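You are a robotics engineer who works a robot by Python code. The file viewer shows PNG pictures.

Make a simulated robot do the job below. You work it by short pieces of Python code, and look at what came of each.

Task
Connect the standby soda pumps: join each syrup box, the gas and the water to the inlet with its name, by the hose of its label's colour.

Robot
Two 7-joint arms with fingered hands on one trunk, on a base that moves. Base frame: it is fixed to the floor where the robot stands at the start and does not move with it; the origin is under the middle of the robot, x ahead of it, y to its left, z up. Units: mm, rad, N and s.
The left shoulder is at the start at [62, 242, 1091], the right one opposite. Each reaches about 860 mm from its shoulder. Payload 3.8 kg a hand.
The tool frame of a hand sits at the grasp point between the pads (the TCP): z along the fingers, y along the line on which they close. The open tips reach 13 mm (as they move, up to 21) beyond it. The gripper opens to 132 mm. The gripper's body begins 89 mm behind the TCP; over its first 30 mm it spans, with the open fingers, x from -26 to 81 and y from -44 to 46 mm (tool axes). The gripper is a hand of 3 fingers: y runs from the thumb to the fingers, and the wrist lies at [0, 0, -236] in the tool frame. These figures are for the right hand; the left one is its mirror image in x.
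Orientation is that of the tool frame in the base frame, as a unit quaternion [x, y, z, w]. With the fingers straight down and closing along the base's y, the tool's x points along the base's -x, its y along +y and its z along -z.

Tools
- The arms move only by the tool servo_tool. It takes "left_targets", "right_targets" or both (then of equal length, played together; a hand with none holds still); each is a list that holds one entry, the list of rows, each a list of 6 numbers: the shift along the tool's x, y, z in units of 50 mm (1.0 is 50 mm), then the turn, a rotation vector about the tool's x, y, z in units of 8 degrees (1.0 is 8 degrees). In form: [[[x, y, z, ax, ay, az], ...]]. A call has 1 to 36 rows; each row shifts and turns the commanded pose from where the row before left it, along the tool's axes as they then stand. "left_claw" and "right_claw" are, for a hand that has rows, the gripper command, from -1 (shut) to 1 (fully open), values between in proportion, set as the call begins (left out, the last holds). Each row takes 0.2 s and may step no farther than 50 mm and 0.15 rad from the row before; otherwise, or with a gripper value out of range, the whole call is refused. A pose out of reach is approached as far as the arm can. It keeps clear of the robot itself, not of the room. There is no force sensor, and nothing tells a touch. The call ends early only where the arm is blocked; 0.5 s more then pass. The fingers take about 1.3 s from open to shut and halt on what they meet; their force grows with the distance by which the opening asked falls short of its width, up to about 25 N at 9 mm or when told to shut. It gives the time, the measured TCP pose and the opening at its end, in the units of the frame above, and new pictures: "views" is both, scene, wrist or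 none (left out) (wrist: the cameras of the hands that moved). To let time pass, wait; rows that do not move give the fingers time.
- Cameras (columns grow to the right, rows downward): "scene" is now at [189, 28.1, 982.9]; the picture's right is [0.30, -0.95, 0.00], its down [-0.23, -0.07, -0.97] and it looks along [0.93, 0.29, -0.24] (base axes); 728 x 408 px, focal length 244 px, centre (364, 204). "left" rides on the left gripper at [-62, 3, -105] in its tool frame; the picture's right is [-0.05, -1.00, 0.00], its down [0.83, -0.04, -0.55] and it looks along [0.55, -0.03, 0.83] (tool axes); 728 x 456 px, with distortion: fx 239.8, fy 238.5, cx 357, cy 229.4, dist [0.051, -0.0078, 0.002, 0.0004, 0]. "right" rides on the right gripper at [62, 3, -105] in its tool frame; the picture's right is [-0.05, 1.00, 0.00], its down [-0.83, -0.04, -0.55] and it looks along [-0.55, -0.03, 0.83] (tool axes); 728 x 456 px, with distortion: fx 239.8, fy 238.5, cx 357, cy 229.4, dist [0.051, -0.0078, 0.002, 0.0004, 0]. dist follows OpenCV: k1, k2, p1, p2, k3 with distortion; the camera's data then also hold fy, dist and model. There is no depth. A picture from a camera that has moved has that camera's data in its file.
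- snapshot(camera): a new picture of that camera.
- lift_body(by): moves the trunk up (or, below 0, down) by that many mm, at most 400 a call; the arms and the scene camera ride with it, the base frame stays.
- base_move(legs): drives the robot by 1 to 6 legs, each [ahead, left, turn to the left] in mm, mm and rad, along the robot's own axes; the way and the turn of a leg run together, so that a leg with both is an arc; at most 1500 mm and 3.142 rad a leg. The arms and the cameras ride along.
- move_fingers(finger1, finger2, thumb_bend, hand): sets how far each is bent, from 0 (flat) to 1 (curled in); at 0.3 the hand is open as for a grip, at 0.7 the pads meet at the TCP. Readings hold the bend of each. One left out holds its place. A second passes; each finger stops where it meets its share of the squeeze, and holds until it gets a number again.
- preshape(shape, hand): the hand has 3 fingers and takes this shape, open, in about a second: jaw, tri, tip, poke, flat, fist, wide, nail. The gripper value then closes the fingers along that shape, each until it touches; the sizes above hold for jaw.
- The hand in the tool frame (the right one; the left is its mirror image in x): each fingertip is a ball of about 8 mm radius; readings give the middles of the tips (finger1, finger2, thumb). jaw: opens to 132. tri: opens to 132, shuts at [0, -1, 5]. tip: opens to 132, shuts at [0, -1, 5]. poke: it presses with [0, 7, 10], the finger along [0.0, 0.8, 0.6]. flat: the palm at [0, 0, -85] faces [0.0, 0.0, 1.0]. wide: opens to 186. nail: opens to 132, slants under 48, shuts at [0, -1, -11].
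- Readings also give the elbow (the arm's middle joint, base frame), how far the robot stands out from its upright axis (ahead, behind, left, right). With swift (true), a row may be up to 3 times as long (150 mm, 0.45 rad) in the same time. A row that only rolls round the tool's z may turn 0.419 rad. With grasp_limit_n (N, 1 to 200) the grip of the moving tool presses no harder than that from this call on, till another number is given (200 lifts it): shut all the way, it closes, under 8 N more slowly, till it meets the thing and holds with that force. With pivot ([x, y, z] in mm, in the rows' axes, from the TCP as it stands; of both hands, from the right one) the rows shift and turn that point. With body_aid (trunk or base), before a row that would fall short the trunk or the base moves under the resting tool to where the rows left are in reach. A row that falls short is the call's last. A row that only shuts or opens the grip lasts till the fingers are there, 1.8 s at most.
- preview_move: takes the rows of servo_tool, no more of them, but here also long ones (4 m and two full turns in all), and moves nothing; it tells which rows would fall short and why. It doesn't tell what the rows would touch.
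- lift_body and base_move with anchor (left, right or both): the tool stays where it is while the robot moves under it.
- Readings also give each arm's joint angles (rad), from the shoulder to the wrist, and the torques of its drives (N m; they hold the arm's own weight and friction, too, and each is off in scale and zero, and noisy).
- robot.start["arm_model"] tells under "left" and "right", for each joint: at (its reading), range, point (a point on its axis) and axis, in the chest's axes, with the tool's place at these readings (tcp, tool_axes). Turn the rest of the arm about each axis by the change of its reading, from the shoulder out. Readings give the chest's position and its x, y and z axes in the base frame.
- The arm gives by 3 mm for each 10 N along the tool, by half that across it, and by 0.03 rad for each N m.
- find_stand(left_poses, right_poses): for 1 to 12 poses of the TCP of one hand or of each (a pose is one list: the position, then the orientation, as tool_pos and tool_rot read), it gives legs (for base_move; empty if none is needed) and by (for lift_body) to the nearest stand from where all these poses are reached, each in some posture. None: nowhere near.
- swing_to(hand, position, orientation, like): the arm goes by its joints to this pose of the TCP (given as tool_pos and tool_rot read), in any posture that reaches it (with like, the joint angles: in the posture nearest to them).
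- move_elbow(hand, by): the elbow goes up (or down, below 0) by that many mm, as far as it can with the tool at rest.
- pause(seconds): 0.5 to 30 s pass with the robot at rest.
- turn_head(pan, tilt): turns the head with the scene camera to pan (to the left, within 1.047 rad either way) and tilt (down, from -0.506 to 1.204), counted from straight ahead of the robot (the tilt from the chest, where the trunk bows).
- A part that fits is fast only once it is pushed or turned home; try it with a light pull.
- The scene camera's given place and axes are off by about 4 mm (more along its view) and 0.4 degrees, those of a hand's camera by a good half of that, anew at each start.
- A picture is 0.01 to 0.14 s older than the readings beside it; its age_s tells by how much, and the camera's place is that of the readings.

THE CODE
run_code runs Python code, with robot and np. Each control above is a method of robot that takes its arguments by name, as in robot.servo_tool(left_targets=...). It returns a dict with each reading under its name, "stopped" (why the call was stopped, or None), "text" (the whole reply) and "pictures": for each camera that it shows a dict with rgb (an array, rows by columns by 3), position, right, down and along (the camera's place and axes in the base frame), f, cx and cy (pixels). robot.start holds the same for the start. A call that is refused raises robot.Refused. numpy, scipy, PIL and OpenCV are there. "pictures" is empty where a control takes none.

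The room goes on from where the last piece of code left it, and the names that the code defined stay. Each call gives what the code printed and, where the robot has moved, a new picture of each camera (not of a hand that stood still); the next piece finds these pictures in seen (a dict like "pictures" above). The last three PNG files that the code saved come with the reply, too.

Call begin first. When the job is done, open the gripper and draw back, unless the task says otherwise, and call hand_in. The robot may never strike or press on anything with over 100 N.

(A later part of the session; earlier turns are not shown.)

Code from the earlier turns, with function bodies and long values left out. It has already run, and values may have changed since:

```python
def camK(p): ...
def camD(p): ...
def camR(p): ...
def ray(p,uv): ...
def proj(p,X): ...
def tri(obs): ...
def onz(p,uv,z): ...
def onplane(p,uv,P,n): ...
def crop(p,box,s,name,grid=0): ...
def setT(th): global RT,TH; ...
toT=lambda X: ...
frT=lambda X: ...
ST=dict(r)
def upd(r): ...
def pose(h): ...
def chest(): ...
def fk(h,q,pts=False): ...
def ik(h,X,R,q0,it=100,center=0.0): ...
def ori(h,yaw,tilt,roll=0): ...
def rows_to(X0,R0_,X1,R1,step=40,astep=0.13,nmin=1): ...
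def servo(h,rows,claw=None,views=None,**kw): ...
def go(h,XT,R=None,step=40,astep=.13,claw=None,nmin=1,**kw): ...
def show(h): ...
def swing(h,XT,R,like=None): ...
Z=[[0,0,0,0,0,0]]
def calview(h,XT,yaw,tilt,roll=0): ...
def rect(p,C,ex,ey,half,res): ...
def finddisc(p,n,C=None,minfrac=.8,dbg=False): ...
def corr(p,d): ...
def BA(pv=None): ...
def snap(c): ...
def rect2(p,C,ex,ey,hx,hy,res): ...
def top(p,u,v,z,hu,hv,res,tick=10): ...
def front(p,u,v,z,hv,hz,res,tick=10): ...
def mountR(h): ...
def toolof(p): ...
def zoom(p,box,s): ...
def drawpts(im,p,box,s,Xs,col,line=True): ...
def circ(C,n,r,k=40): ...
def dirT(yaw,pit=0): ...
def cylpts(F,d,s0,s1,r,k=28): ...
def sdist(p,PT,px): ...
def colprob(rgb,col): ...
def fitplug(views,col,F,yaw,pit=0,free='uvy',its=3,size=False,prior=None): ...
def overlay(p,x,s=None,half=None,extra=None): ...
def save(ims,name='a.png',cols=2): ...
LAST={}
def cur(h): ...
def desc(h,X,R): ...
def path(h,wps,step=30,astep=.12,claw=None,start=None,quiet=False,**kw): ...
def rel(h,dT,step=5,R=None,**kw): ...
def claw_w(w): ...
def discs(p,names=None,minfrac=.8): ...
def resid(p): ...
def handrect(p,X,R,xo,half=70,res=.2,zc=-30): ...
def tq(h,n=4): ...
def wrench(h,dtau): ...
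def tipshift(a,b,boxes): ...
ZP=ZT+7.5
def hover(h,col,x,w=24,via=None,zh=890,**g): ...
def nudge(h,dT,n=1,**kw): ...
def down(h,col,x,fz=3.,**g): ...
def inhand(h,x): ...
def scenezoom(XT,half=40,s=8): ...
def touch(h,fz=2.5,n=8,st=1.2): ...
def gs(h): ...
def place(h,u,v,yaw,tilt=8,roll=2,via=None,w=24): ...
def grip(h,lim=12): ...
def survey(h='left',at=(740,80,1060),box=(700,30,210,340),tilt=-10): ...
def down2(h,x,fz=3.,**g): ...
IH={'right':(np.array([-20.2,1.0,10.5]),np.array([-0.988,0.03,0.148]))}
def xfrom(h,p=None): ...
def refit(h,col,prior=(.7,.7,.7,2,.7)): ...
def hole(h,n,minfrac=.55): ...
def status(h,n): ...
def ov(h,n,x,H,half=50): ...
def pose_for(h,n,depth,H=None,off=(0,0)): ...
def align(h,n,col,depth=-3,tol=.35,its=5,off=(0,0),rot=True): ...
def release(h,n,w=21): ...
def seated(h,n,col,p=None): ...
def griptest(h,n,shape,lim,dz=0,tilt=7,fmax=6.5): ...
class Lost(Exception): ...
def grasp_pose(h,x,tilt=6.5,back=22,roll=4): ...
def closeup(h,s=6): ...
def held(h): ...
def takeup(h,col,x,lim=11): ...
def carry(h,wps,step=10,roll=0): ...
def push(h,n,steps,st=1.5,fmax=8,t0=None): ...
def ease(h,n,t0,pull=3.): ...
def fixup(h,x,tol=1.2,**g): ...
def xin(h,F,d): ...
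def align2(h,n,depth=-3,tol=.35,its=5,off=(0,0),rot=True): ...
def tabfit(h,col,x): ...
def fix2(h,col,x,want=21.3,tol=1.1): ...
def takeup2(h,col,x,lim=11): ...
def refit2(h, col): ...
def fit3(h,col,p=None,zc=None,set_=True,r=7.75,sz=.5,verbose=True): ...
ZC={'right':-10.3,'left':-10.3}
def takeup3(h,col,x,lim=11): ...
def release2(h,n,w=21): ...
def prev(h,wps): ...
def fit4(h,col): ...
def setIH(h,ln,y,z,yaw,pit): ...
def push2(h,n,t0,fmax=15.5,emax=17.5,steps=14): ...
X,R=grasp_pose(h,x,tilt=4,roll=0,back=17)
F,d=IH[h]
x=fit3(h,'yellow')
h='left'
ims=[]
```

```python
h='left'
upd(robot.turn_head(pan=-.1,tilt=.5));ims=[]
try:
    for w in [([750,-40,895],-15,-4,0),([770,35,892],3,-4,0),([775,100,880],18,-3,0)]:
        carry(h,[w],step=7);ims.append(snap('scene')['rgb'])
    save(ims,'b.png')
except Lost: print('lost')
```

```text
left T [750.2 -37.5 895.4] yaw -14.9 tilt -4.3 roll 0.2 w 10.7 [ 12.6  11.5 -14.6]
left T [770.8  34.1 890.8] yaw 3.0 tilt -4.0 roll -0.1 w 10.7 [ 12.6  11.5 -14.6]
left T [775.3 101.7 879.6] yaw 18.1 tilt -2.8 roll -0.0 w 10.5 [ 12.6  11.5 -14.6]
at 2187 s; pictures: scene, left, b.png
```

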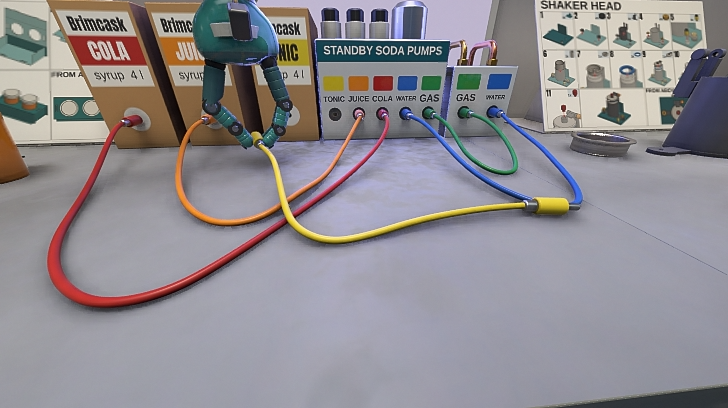

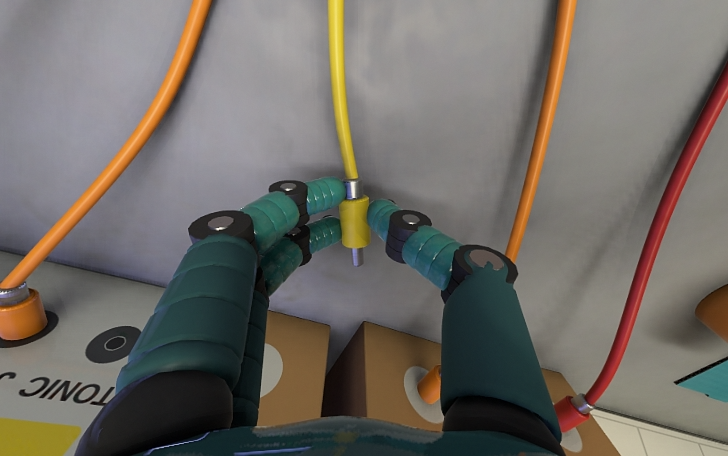

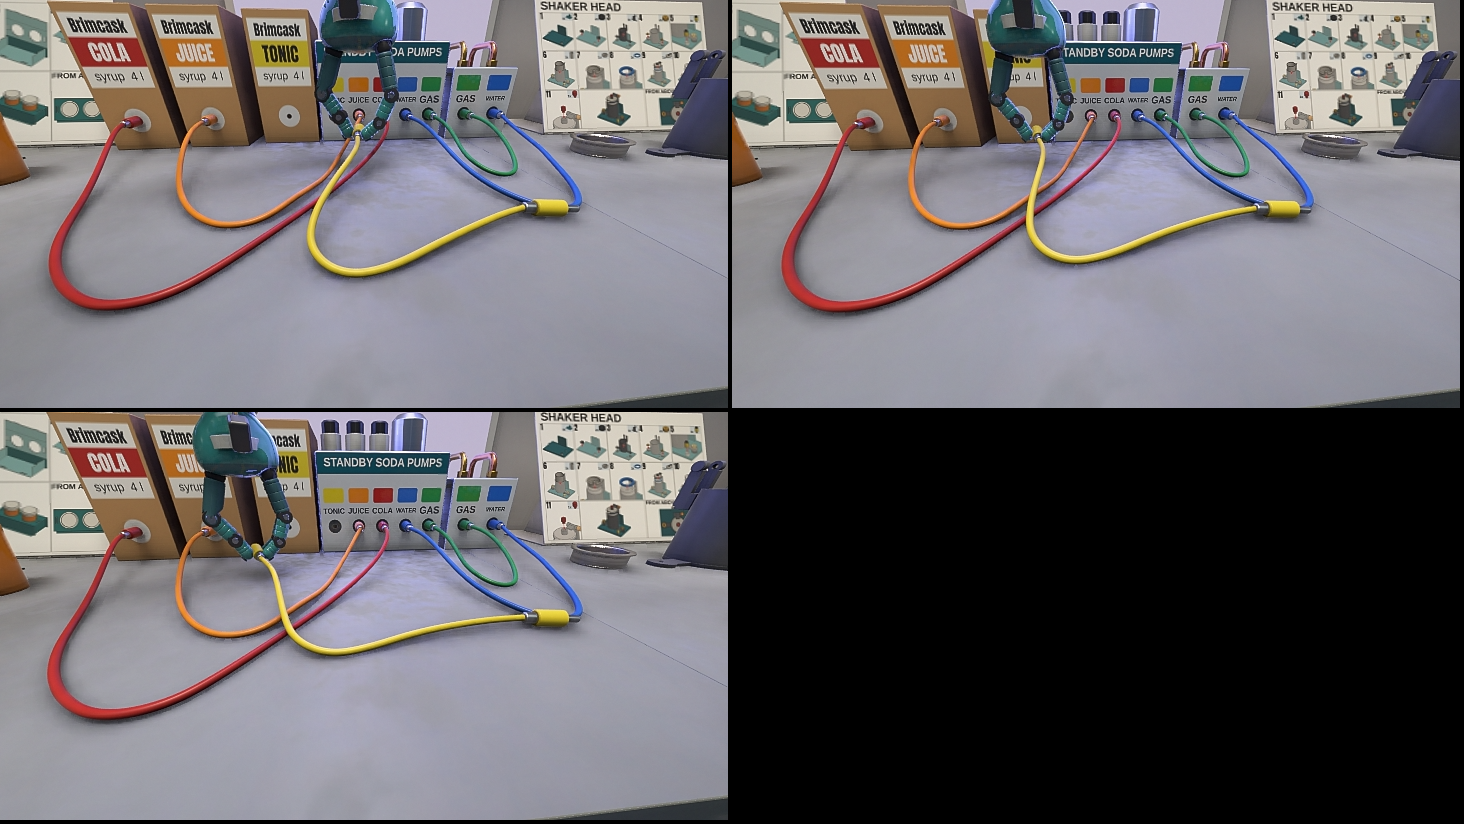

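```python
h='left';ims=[]
try:
    for w in [([805,135,888],28,1,0),([825,165,893],33,3,0)]:
        carry(h,[w],step=7);s=snap('scene');ims.append(s['rgb'])
    save(ims,'b.png');save([top(s,620,-130,ZP,100,130,.3,25)])
except Lost: print('lost')
```

```text
left T [804.9 133.7 888.5] yaw 27.7 tilt 0.8 roll 0.0 w 10.5 [ 12.6  11.5 -14.6]
left T [823.7 164.8 893.2] yaw 33.1 tilt 2.8 roll -0.1 w 10.5 [ 12.6  11.5 -14.6]
at 2192 s; pictures: scene, left, b.png, a.png
```

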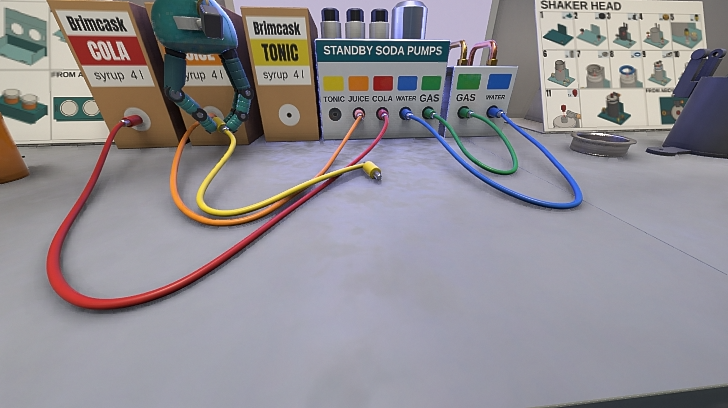

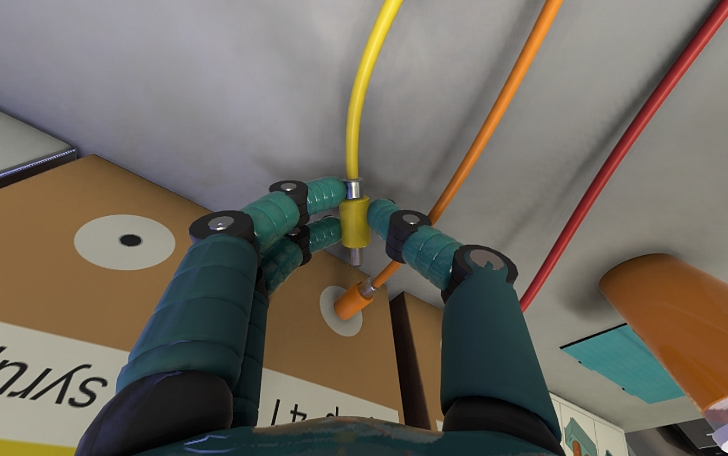

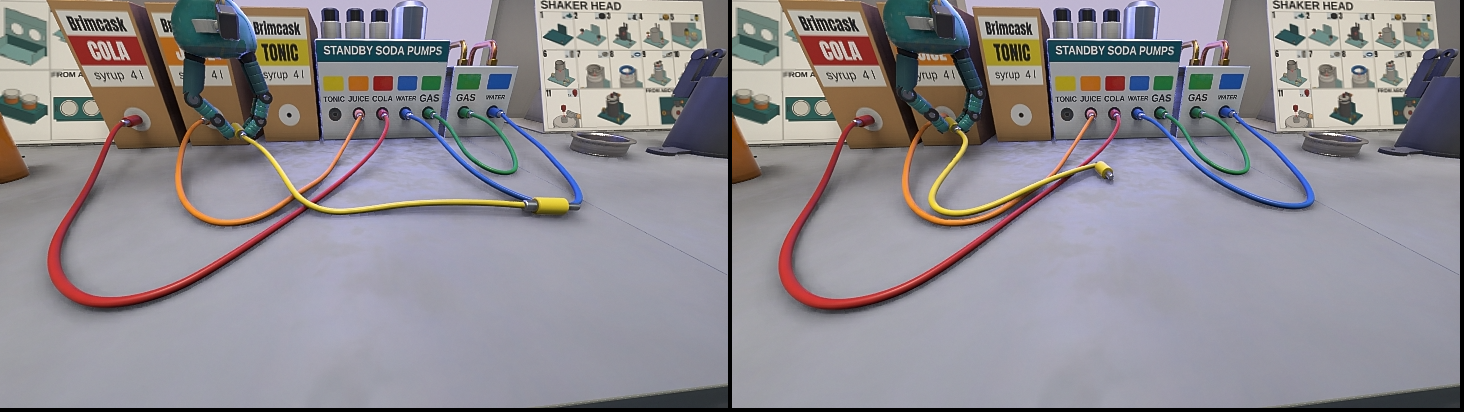

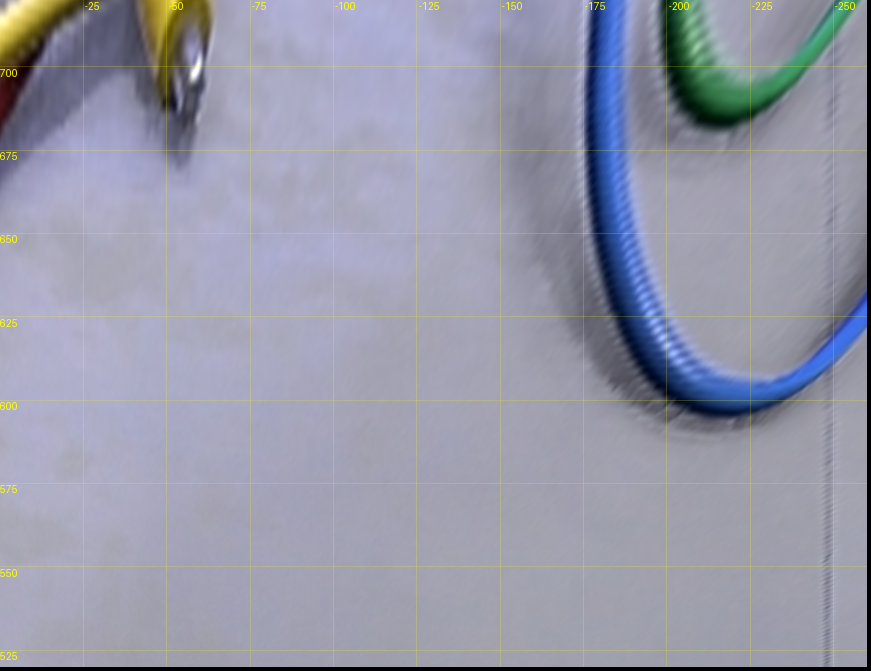

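```python
h='right'
path(h,[([660,-250,1080],ori(h,10,0)),([700,-70,1010],ori(h,20,-10))],claw=1,quiet=True)
save([top(LAST[h],730,20,ZP,150,200,.27,25)])
```

```text
at 2196 s; pictures: scene, right, a.png
```

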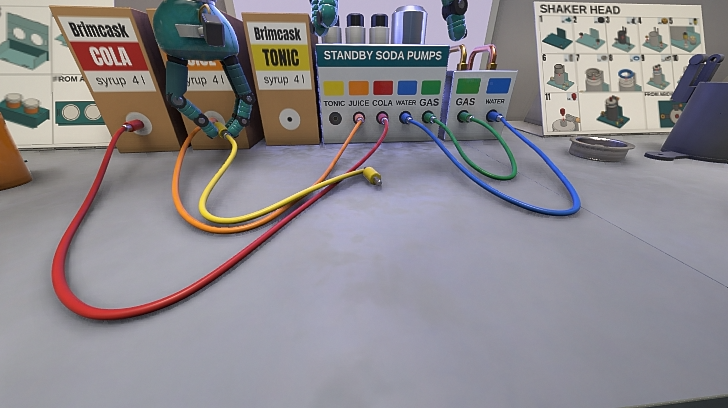

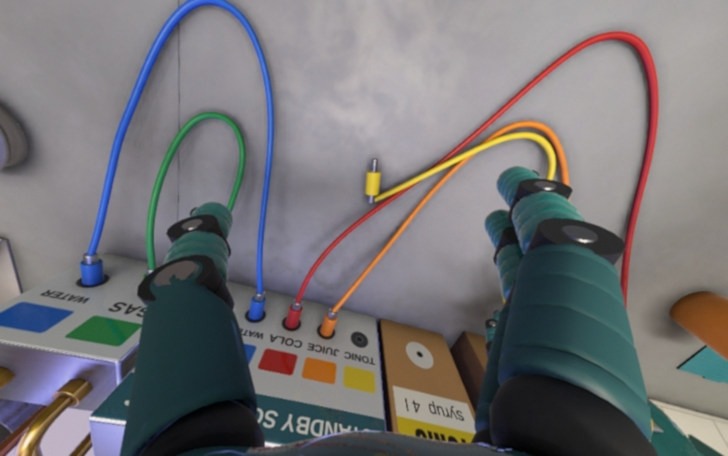

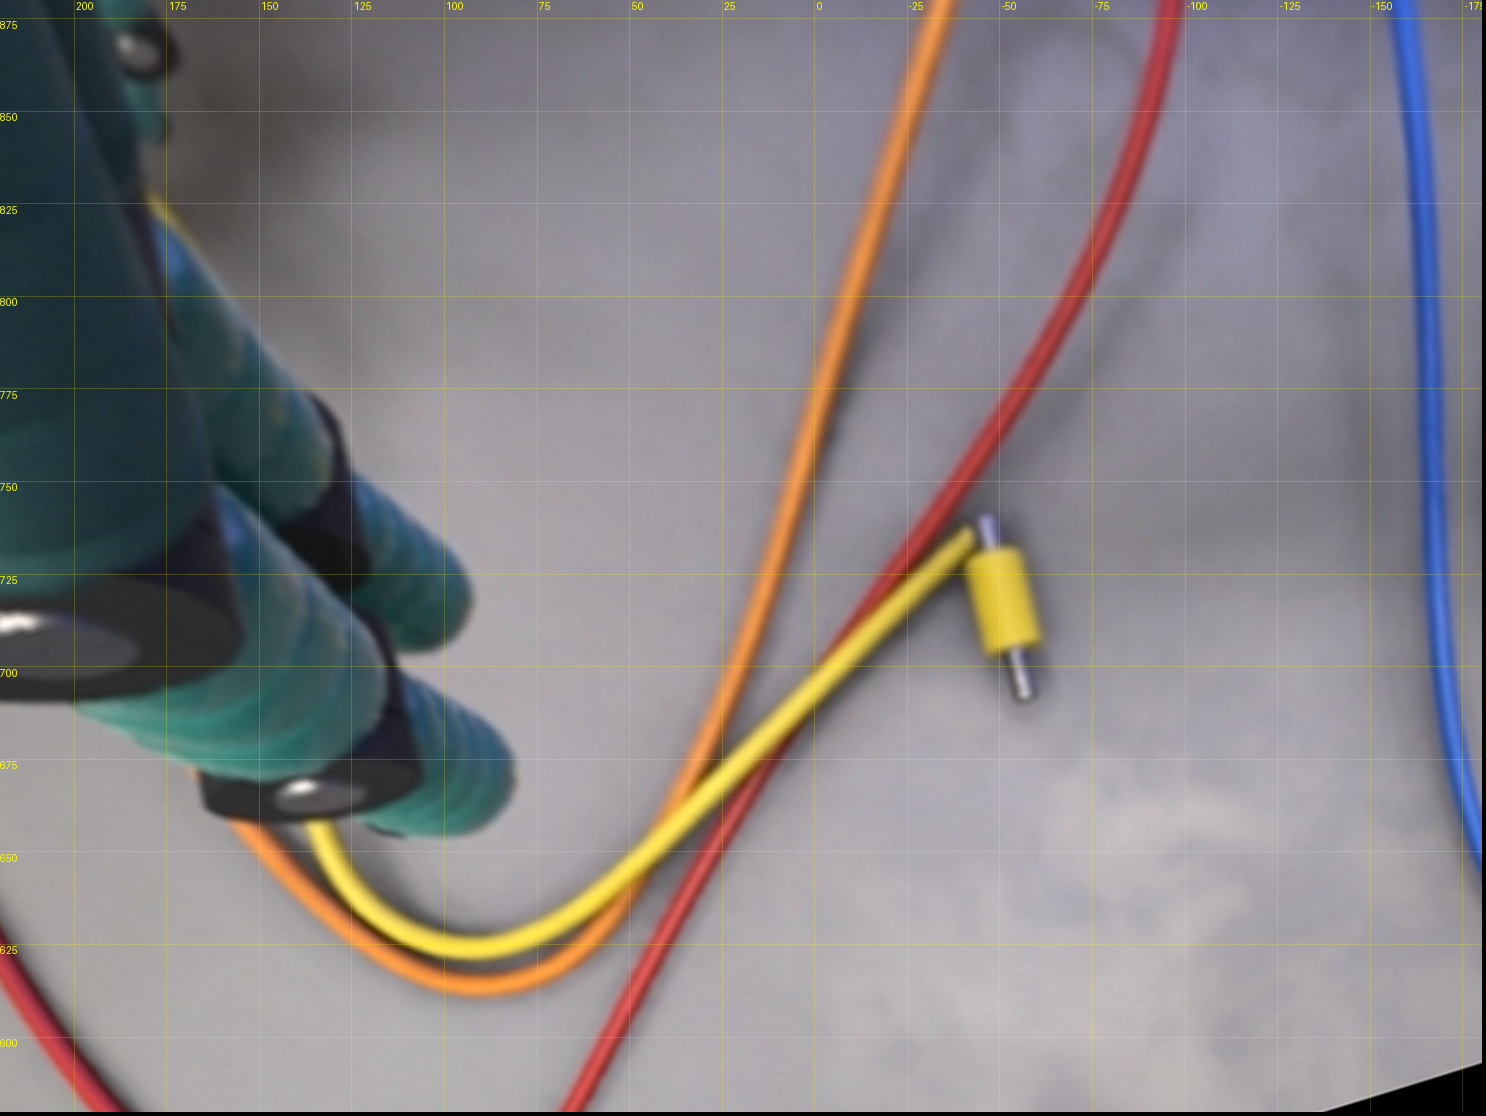

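```python
h='right'
path(h,[([725,-62,920],ori(h,10,-5))],quiet=True)
p=LAST[h];c=proj(p,frT([728,-48,ZP])).astype(int)
save([np.array(zoom(p,(c[0]-60,c[1]-60,c[0]+60,c[1]+60),7))[::-1,::-1],scenezoom([728,-48,ZP],35,12)])
```

```text
at 2197 s; pictures: scene, right, a.png
```

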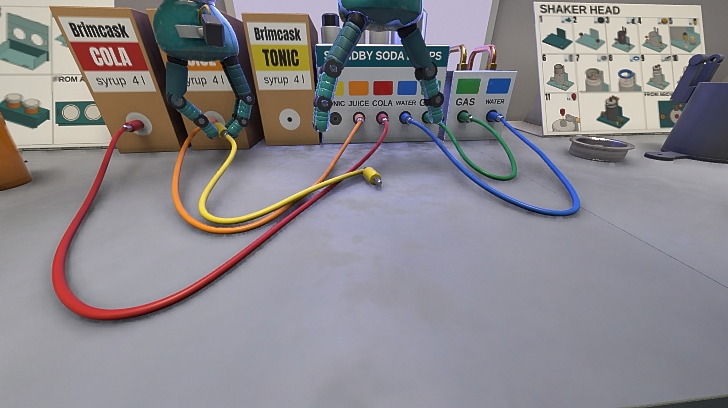

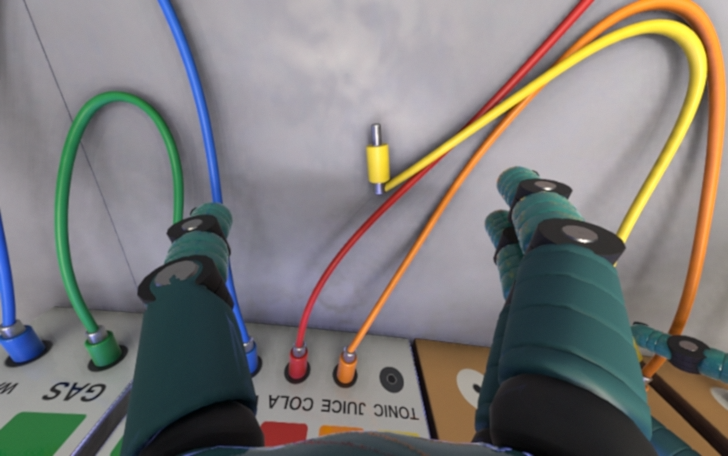

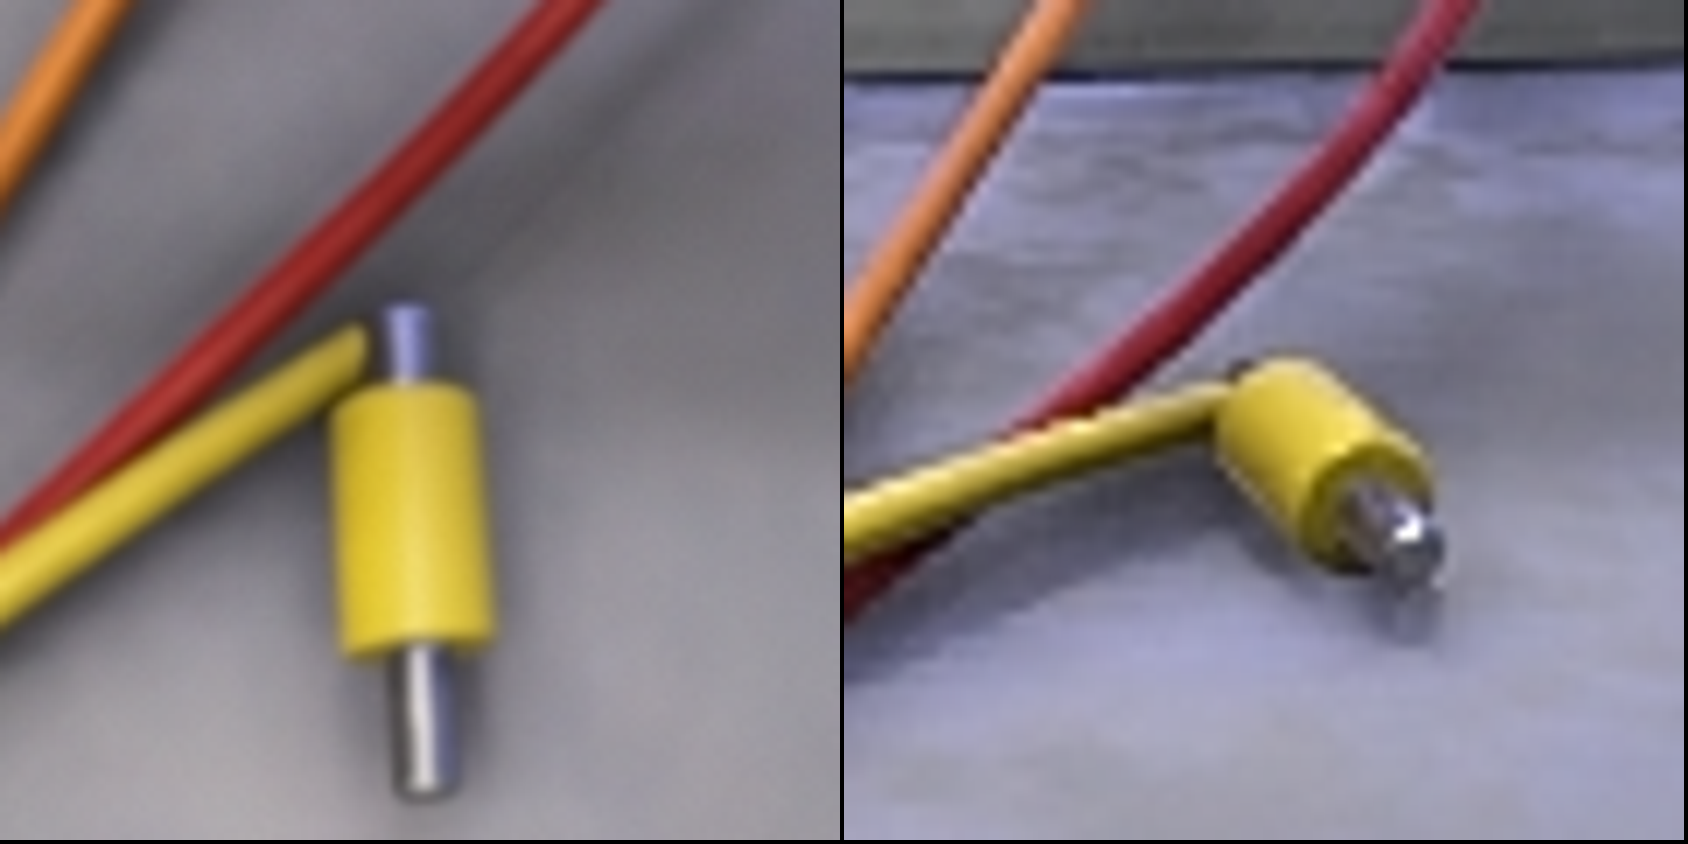

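```python
path('right',[([680,-150,1050],ori('right',20,-10))],quiet=True)
h='left';ims=[]
try:
    for w in [([795,135,885],18,0,0),([762,105,876],5,-3,0)]:
        carry(h,[w],step=7);cur('right');ims.append(top(LAST['right'],700,-20,ZP,150,200,.42,25))
    save(ims)
except Lost: print('lost')
```

```text
left T [795.4 135.4 887.9] yaw 18.0 tilt 0.1 roll 0.1 w 10.9 [ 12.6  11.5 -14.6]
left T [762.6 104.7 872.4] yaw 5.1 tilt -3.2 roll 0.3 w 10.9 [ 12.6  11.5 -14.6]
at 2204 s; pictures: scene, right, left, a.png
```

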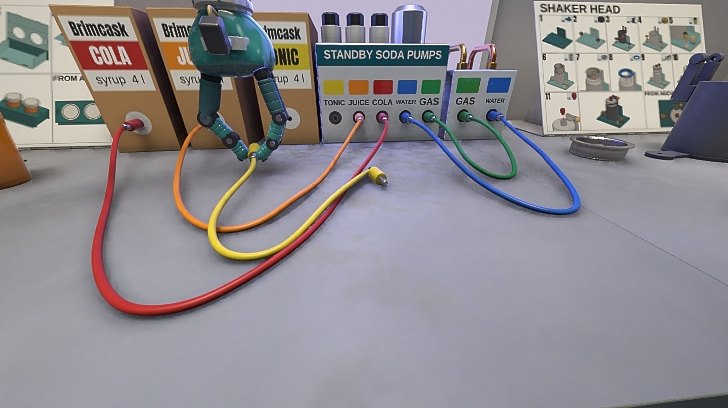

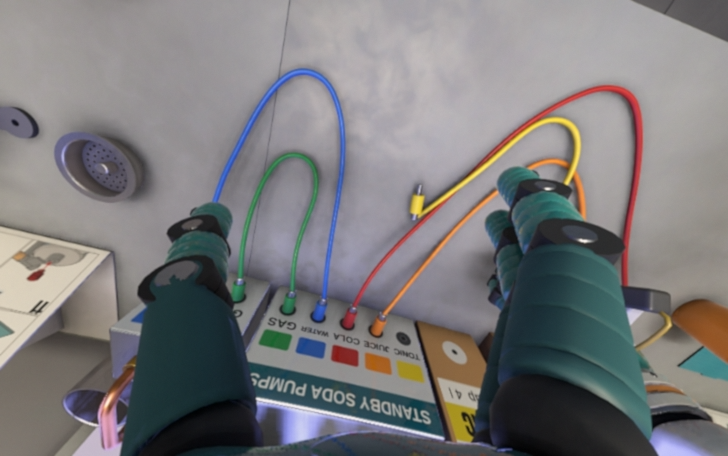

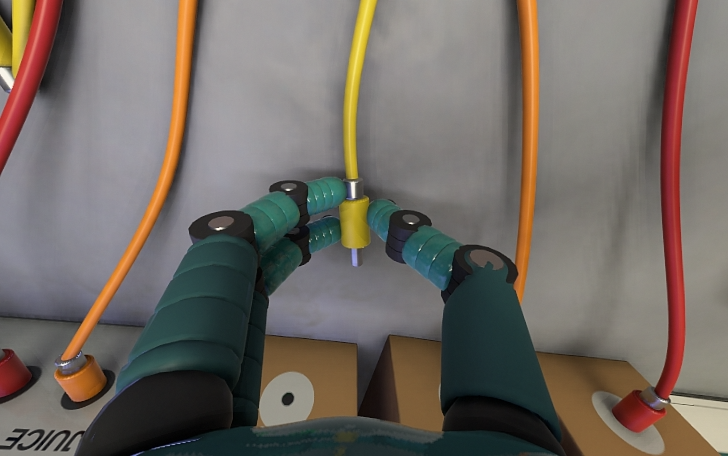

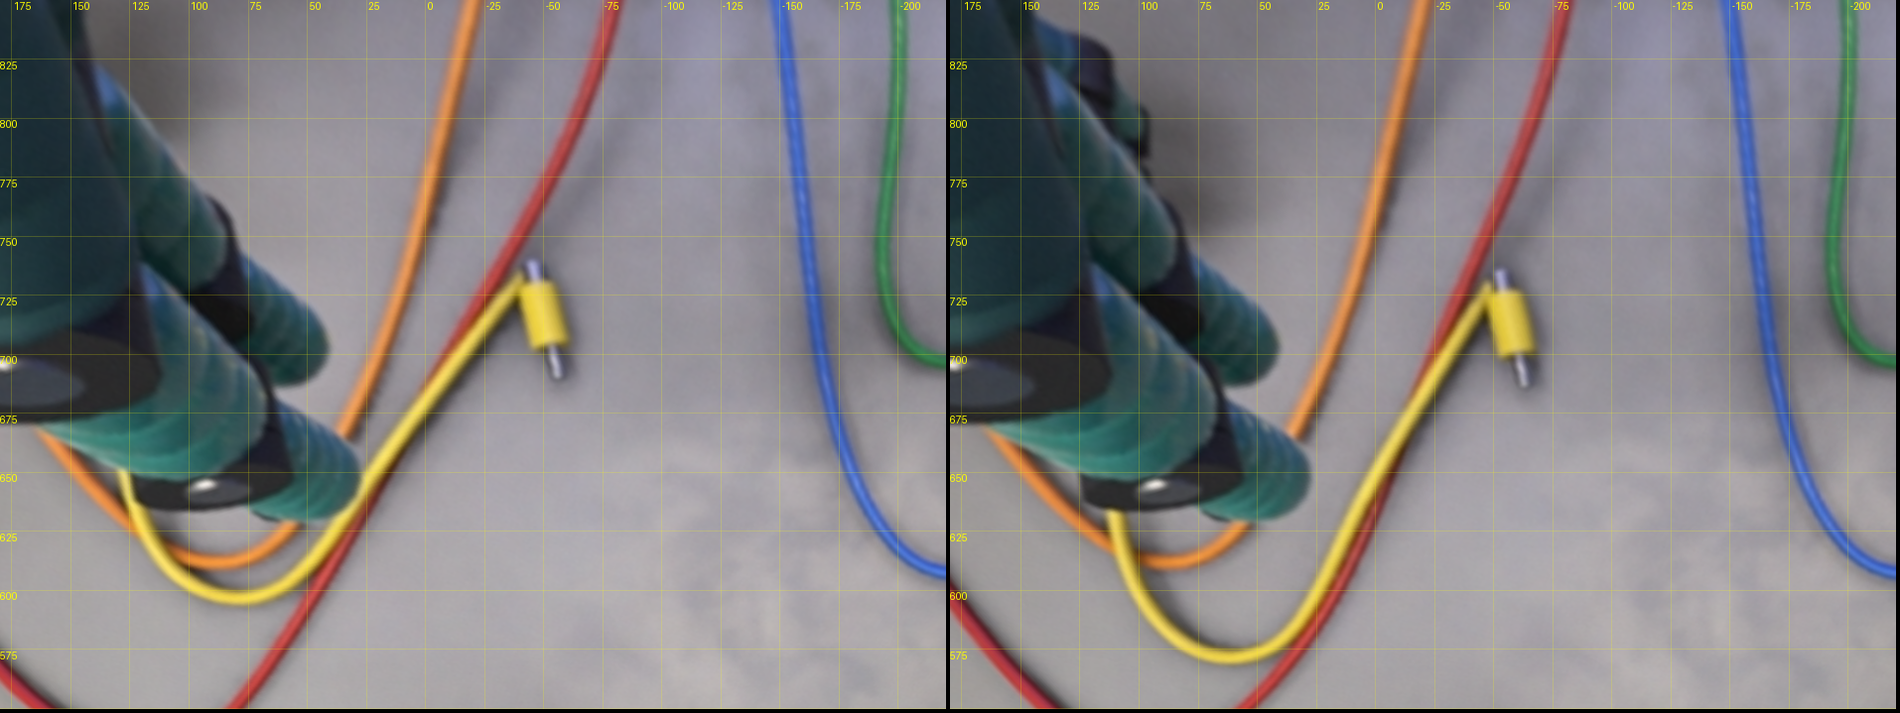

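```python
try: carry('left',[([770,145,878],8,-3,0)],step=7)
except Lost: print('lost')
h='right'
path(h,[([700,-130,1000],ori(h,-40,0))],claw=claw_w(50),quiet=True)
path(h,[([722,-55,900],ori(h,-90,0,12))])
print(gs(h),ST['right_fingertips'])
x=fitplug([LAST[h]],'yellow',[701,-60,ZP],-167);print(x[:5])
save([top(LAST[h],715,-60,ZP,70,70,.2,10),overlay(LAST[h],x)])
```

```text
left T [769.8 145.1 880.8] yaw 7.8 tilt -3.1 roll -0.1 w 10.9 [ 12.6  11.5 -14.6]
right T [722.9 -52.9 900.8] yaw -90.1 tilt 0.1 roll 12.1 w 49.6 err [0.9 2.1 0.8] q [2.124, 0.887, -1.585, 1.906, 1.552, -1.302, 1.485]
('w 49.6', array([ 32.9,  33. , -33.6]), array([4.8, 5.8, 3.8]), [0.55, 0.55, 0.55]) [[12.2, 32.9, 4.8], [-12.4, 33.0, 5.8], [-0.3, -33.6, 3.8]]
[ 695.965  -62.85   848.9   -164.751    0.   ]
at 2212 s; pictures: scene, right, left, a.png
```

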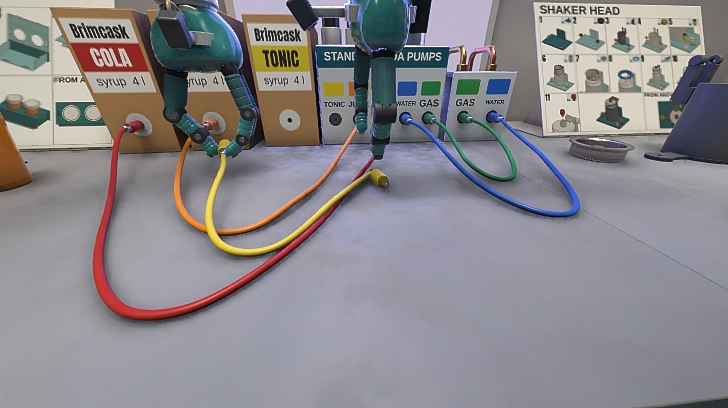

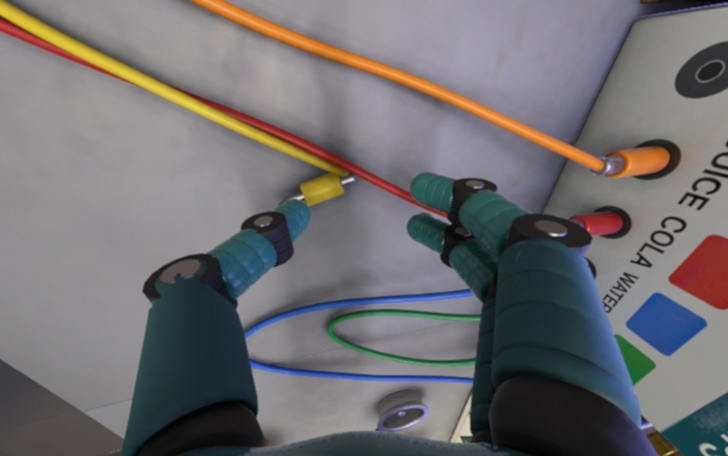

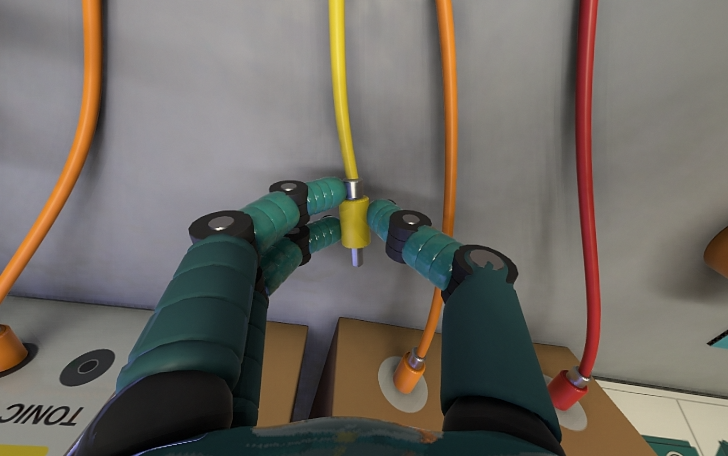

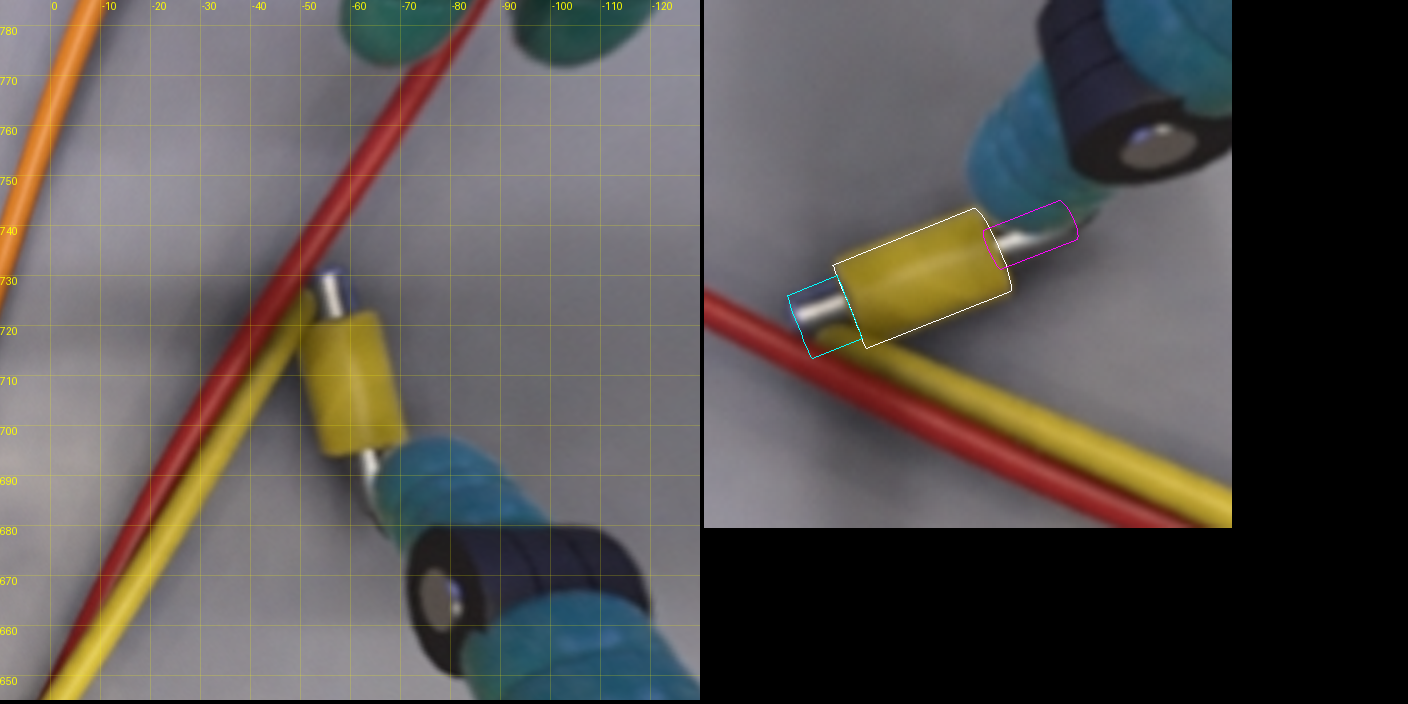

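```python
h='right';R=ori(h,-90,0,18);Rt=RT.T@R
def thumb_at(u,v,z):return np.array([u,v,z])-Rt@np.array(ST['right_fingertips'][2])
path(h,[(thumb_at(683,-48,875),R,6)],astep=.06)
path(h,[(thumb_at(683,-48,851.5),R,4)],start=toolof(LAST[h]))
ims=[top(LAST[h],715,-70,ZP,60,60,.25,10)]
for u,v in ((687,-60),(692,-75),(702,-88)):
    path(h,[(thumb_at(u,v,851.3),R,3)],quiet=True);ims.append(top(LAST[h],715,-70,ZP,60,60,.25,10))
save(ims,cols=4)
```

```text
right T [714.6 -48.4 890.5] yaw -90.1 tilt -0.1 roll 17.8 w 49.6 err [ 0.8 -0.7  1.5] q [2.154, 0.887, -1.606, 2.021, 1.417, -1.297, 1.639]
right T [714.9 -46.8 864.9] yaw -90.1 tilt 0.1 roll 18.3 w 49.6 err [ 1.1  0.9 -0.6] q [2.108, 0.864, -1.63, 2.023, 1.346, -1.276, 1.676]
at 2222 s; pictures: scene, right, a.png
```

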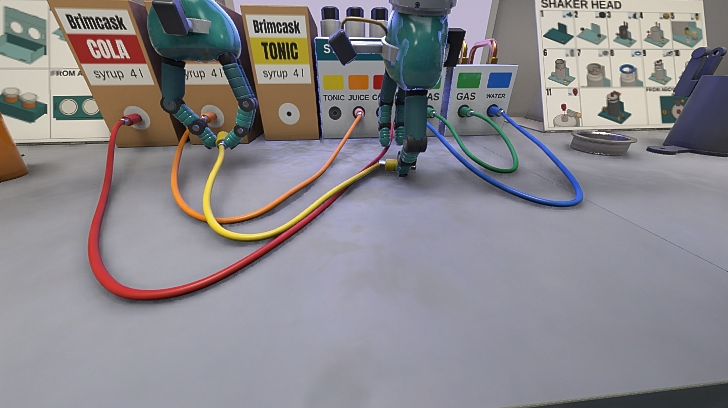

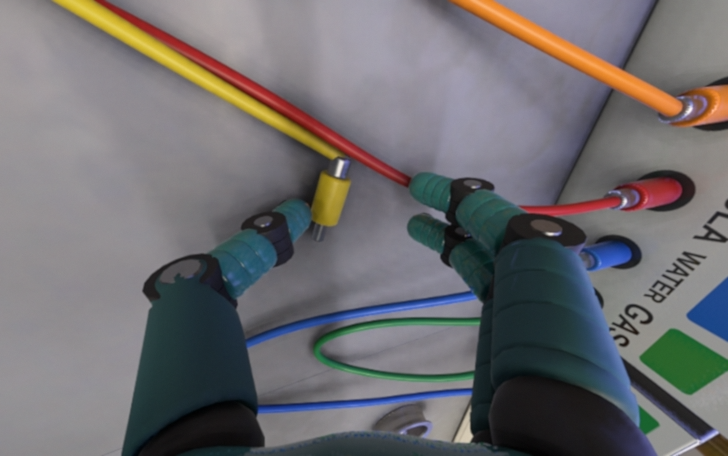

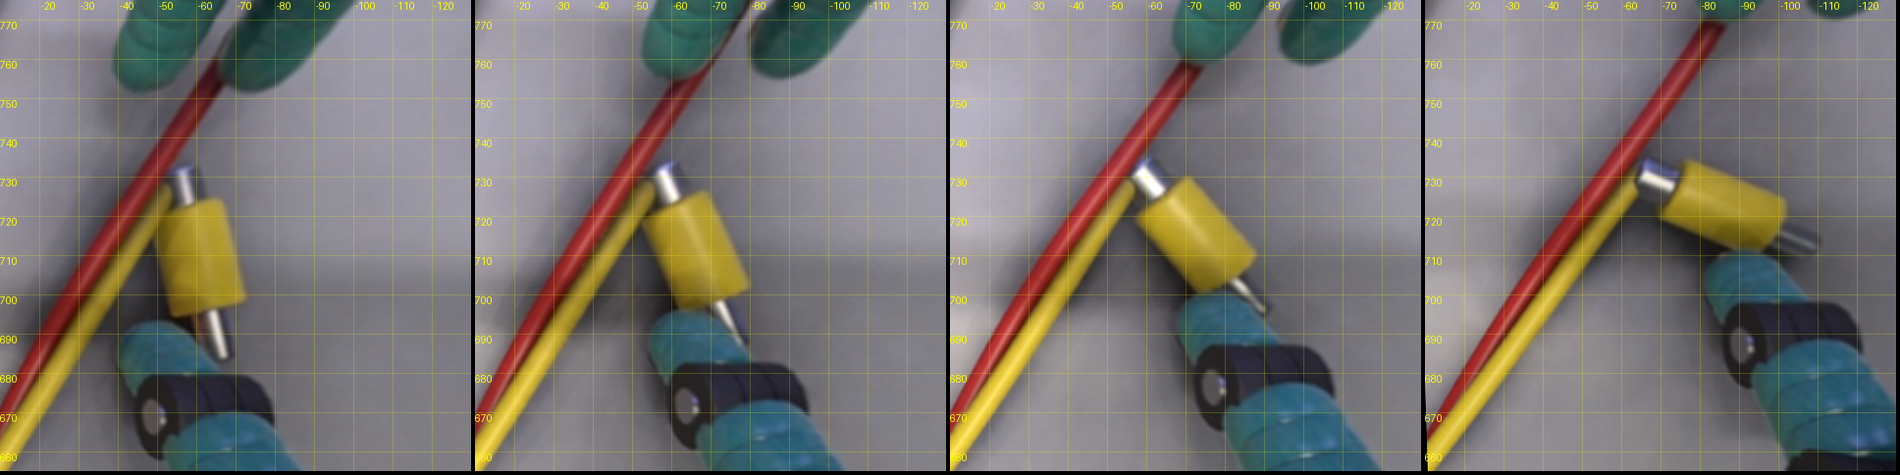

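```python
h='right';GJ=dict(tilt=5,roll=1.5,back=20)
nudge(h,[-4,0,0]);nudge(h,[0,0,25],4)
x=fitplug([LAST[h]],'yellow',[717,-98,ZP],-110);print(x[:5])
X,R=grasp_pose(h,x,**GJ)
path(h,[([X[0],X[1],884],R,6)],astep=.06,claw=claw_w(22))
x=fitplug([LAST[h]],'yellow',[x[0],x[1],ZP],x[3]);print(x[:5],ST['right_joint angles'])
save([overlay(LAST[h],x),top(LAST[h],725,-80,ZP,55,55,.2,10)])
```

```text
[ 709.854  -97.654  848.9   -108.979    0.   ]
right T [717.4 -77.  883.7] yaw -109.2 tilt 5.4 roll 1.5 w 23.7 err [ 1.   1.3 -0.3] q [2.108, 0.85, -1.592, 1.74, 1.751, -1.431, 1.637]
[ 708.591  -96.341  848.9   -109.213    0.   ] [2.108, 0.85, -1.592, 1.74, 1.751, -1.431, 1.637]
at 2227 s; pictures: scene, right, a.png
```

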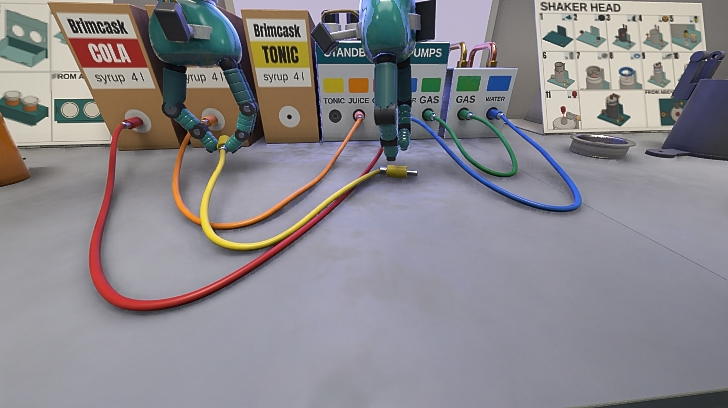

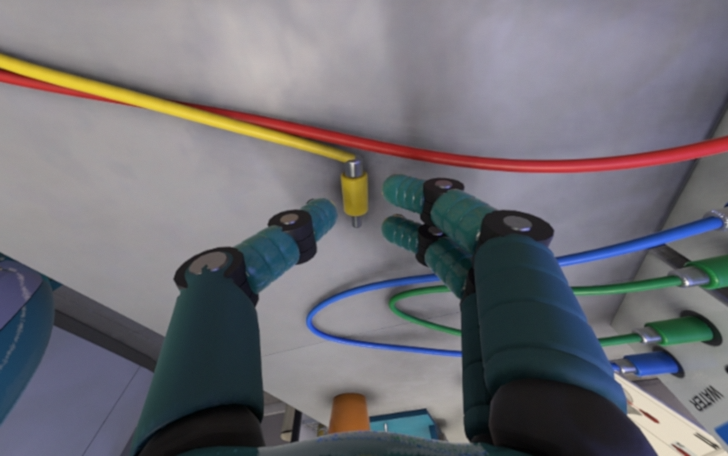

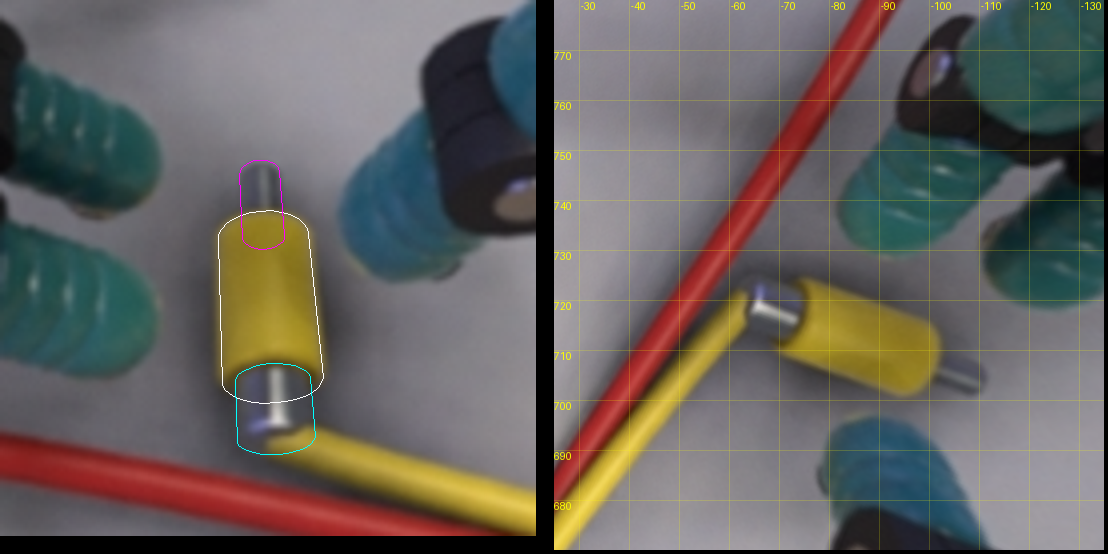

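```python
h='right';GJ=dict(tilt=4.5,roll=1.5,back=19.5)
X,R=grasp_pose(h,x,**GJ);d_=dirT(x[3])
path(h,[(X+d_*6+[0,0,14],R,5),(X+d_*6+[0,0,3.5],R,3)],start=toolof(LAST[h]))
x=fitplug([LAST[h]],'yellow',[x[0],x[1],ZP],x[3]);print(x[:5]);ims=[closeup(h,5)]
X,R=grasp_pose(h,x,**GJ)
path(h,[(X+[0,0,3.],R,2)],start=toolof(LAST[h]))
print(touch(h,fz=1.6,n=6,st=1.))
zt=toT(toolof(LAST[h])[0])[2]
x2=fitplug([LAST[h]],'yellow',[x[0],x[1],ZP+(zt-855.2)],x[3]);IH[h]=inhand(h,x2);print(IH[h]);F,d=IH[h]
ZC[h]=float(F[2]+d[2]*(-4-F[0])/d[0]);x3=fit3(h,'yellow');print(gs(h))
save(ims+[overlay(LAST[h],x3,half=50,s=6)])
```

```text
right T [712.6 -83.2 858.2] yaw -109.2 tilt 4.3 roll 1.2 w 23.7 err [-0.5  0.  -0.5] q [2.059, 0.866, -1.604, 1.775, 1.703, -1.382, 1.653]
[ 708.298  -96.618  848.9   -109.635    0.   ]
right T [716.1 -76.8 858.2] yaw -109.6 tilt 4.2 roll 1.7 w 23.8 err [ 1.2  1.  -0. ] q [2.061, 0.848, -1.602, 1.761, 1.696, -1.381, 1.665]
(array([716.007, -78.745, 856.223]), array([-0.477,  0.008,  2.94 ]))
(array([-19.163,  -3.431,   7.643]), array([-0.997,  0.012,  0.074]))
fit3 F [-19.   -3.5   8. ] len 15.0 y -3.5 z 6.5 yaw 0.2 pitch(tool) 5.6
('w 22.2', array([ 19.4,  19.5, -19.4]), array([5.1, 5.4, 3.8]), [0.63, 0.64, 0.64])
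at 2243 s; pictures: scene, right, a.png
```

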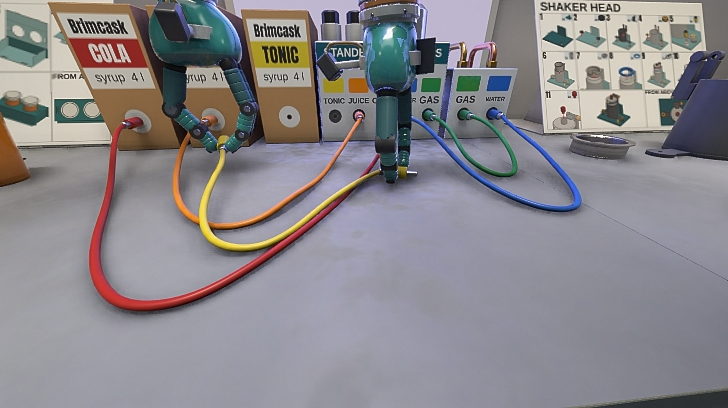

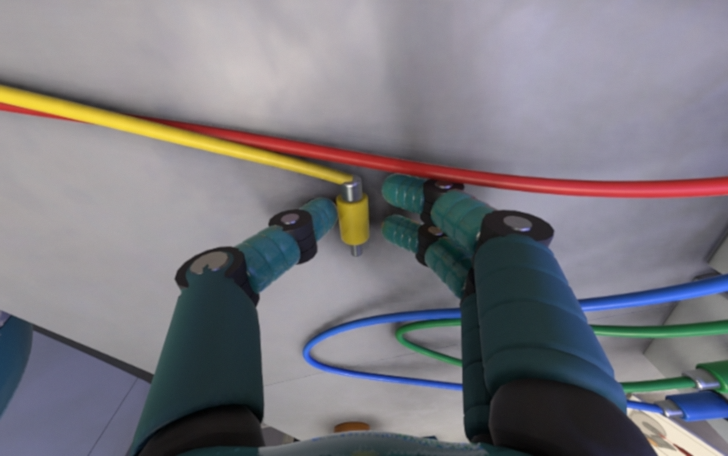

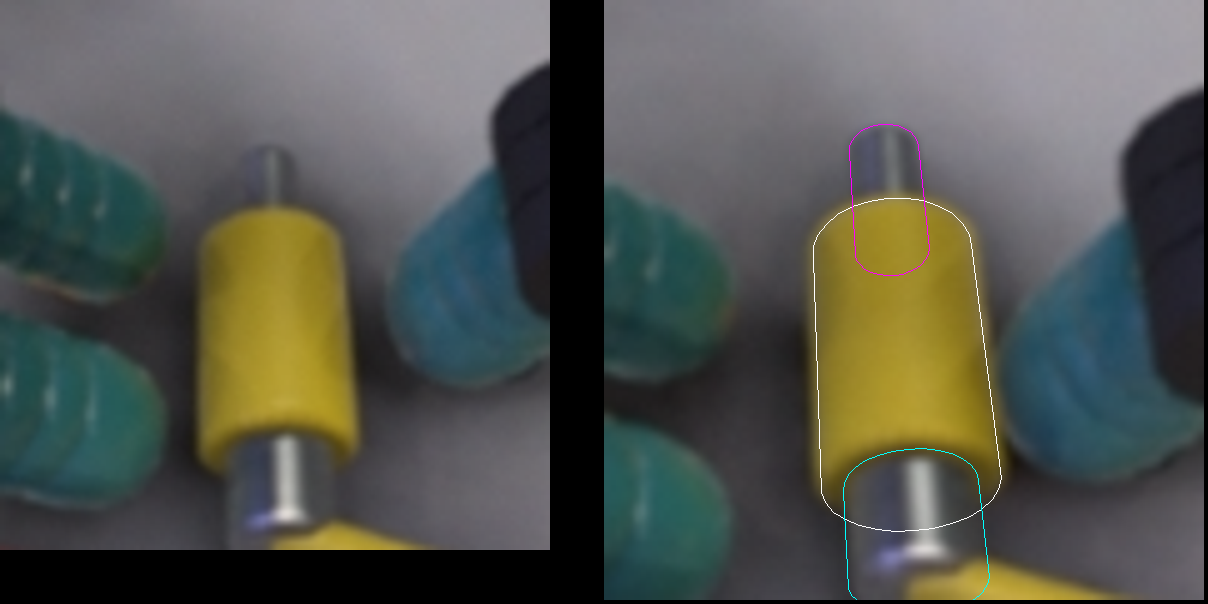

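```python
h='right'
R=toolof(LAST[h])[1];e=toT(R@np.array([0,-2.8,0]));e[2]=0
nudge(h,[0,0,2.2]);nudge(h,e);print(touch(h,fz=1.8,n=6,st=.9));fit3(h,'yellow')
servo(h,Z*3,claw=-1,grasp_limit_n=5);upd(robot.pause(seconds=.7));cur(h);fit3(h,'yellow')
servo(h,Z*2,claw=-1,grasp_limit_n=10);upd(robot.pause(seconds=.5));cur(h);fit3(h,'yellow');print(gs(h))
nudge(h,[0,-3,12],4);print(gs(h),held(h));x=fit3(h,'yellow');ims=[overlay(LAST[h],x,half=50,s=6)]
save(ims)
```

```text
(array([713.335, -79.393, 856.578]), array([-0.815, -0.574,  3.069]))
fit3 F [-17.6  -0.1   7.9] len 13.6 y -0.2 z 6.5 yaw 0.4 pitch(tool) 5.8
fit3 F [-17.8   0.4   7.9] len 13.8 y 0.5 z 6.5 yaw -0.2 pitch(tool) 5.6
fit3 F [-18.    0.3   7.8] len 14.0 y 0.6 z 6.5 yaw -1.4 pitch(tool) 5.2
('w 11.8', array([ 13.1,  14.3, -13.9]), array([4.5, 5.2, 3.7]), [0.67, 0.67, 0.67])
('w 12.1', array([ 13.1,  14.3, -13.9]), array([4.5, 5.2, 3.7]), [0.67, 0.67, 0.67]) True
fit3 F [-17.7   0.2   8.2] len 13.8 y 0.6 z 6.5 yaw -1.7 pitch(tool) 7.1
at 2258 s; pictures: scene, right, a.png
```

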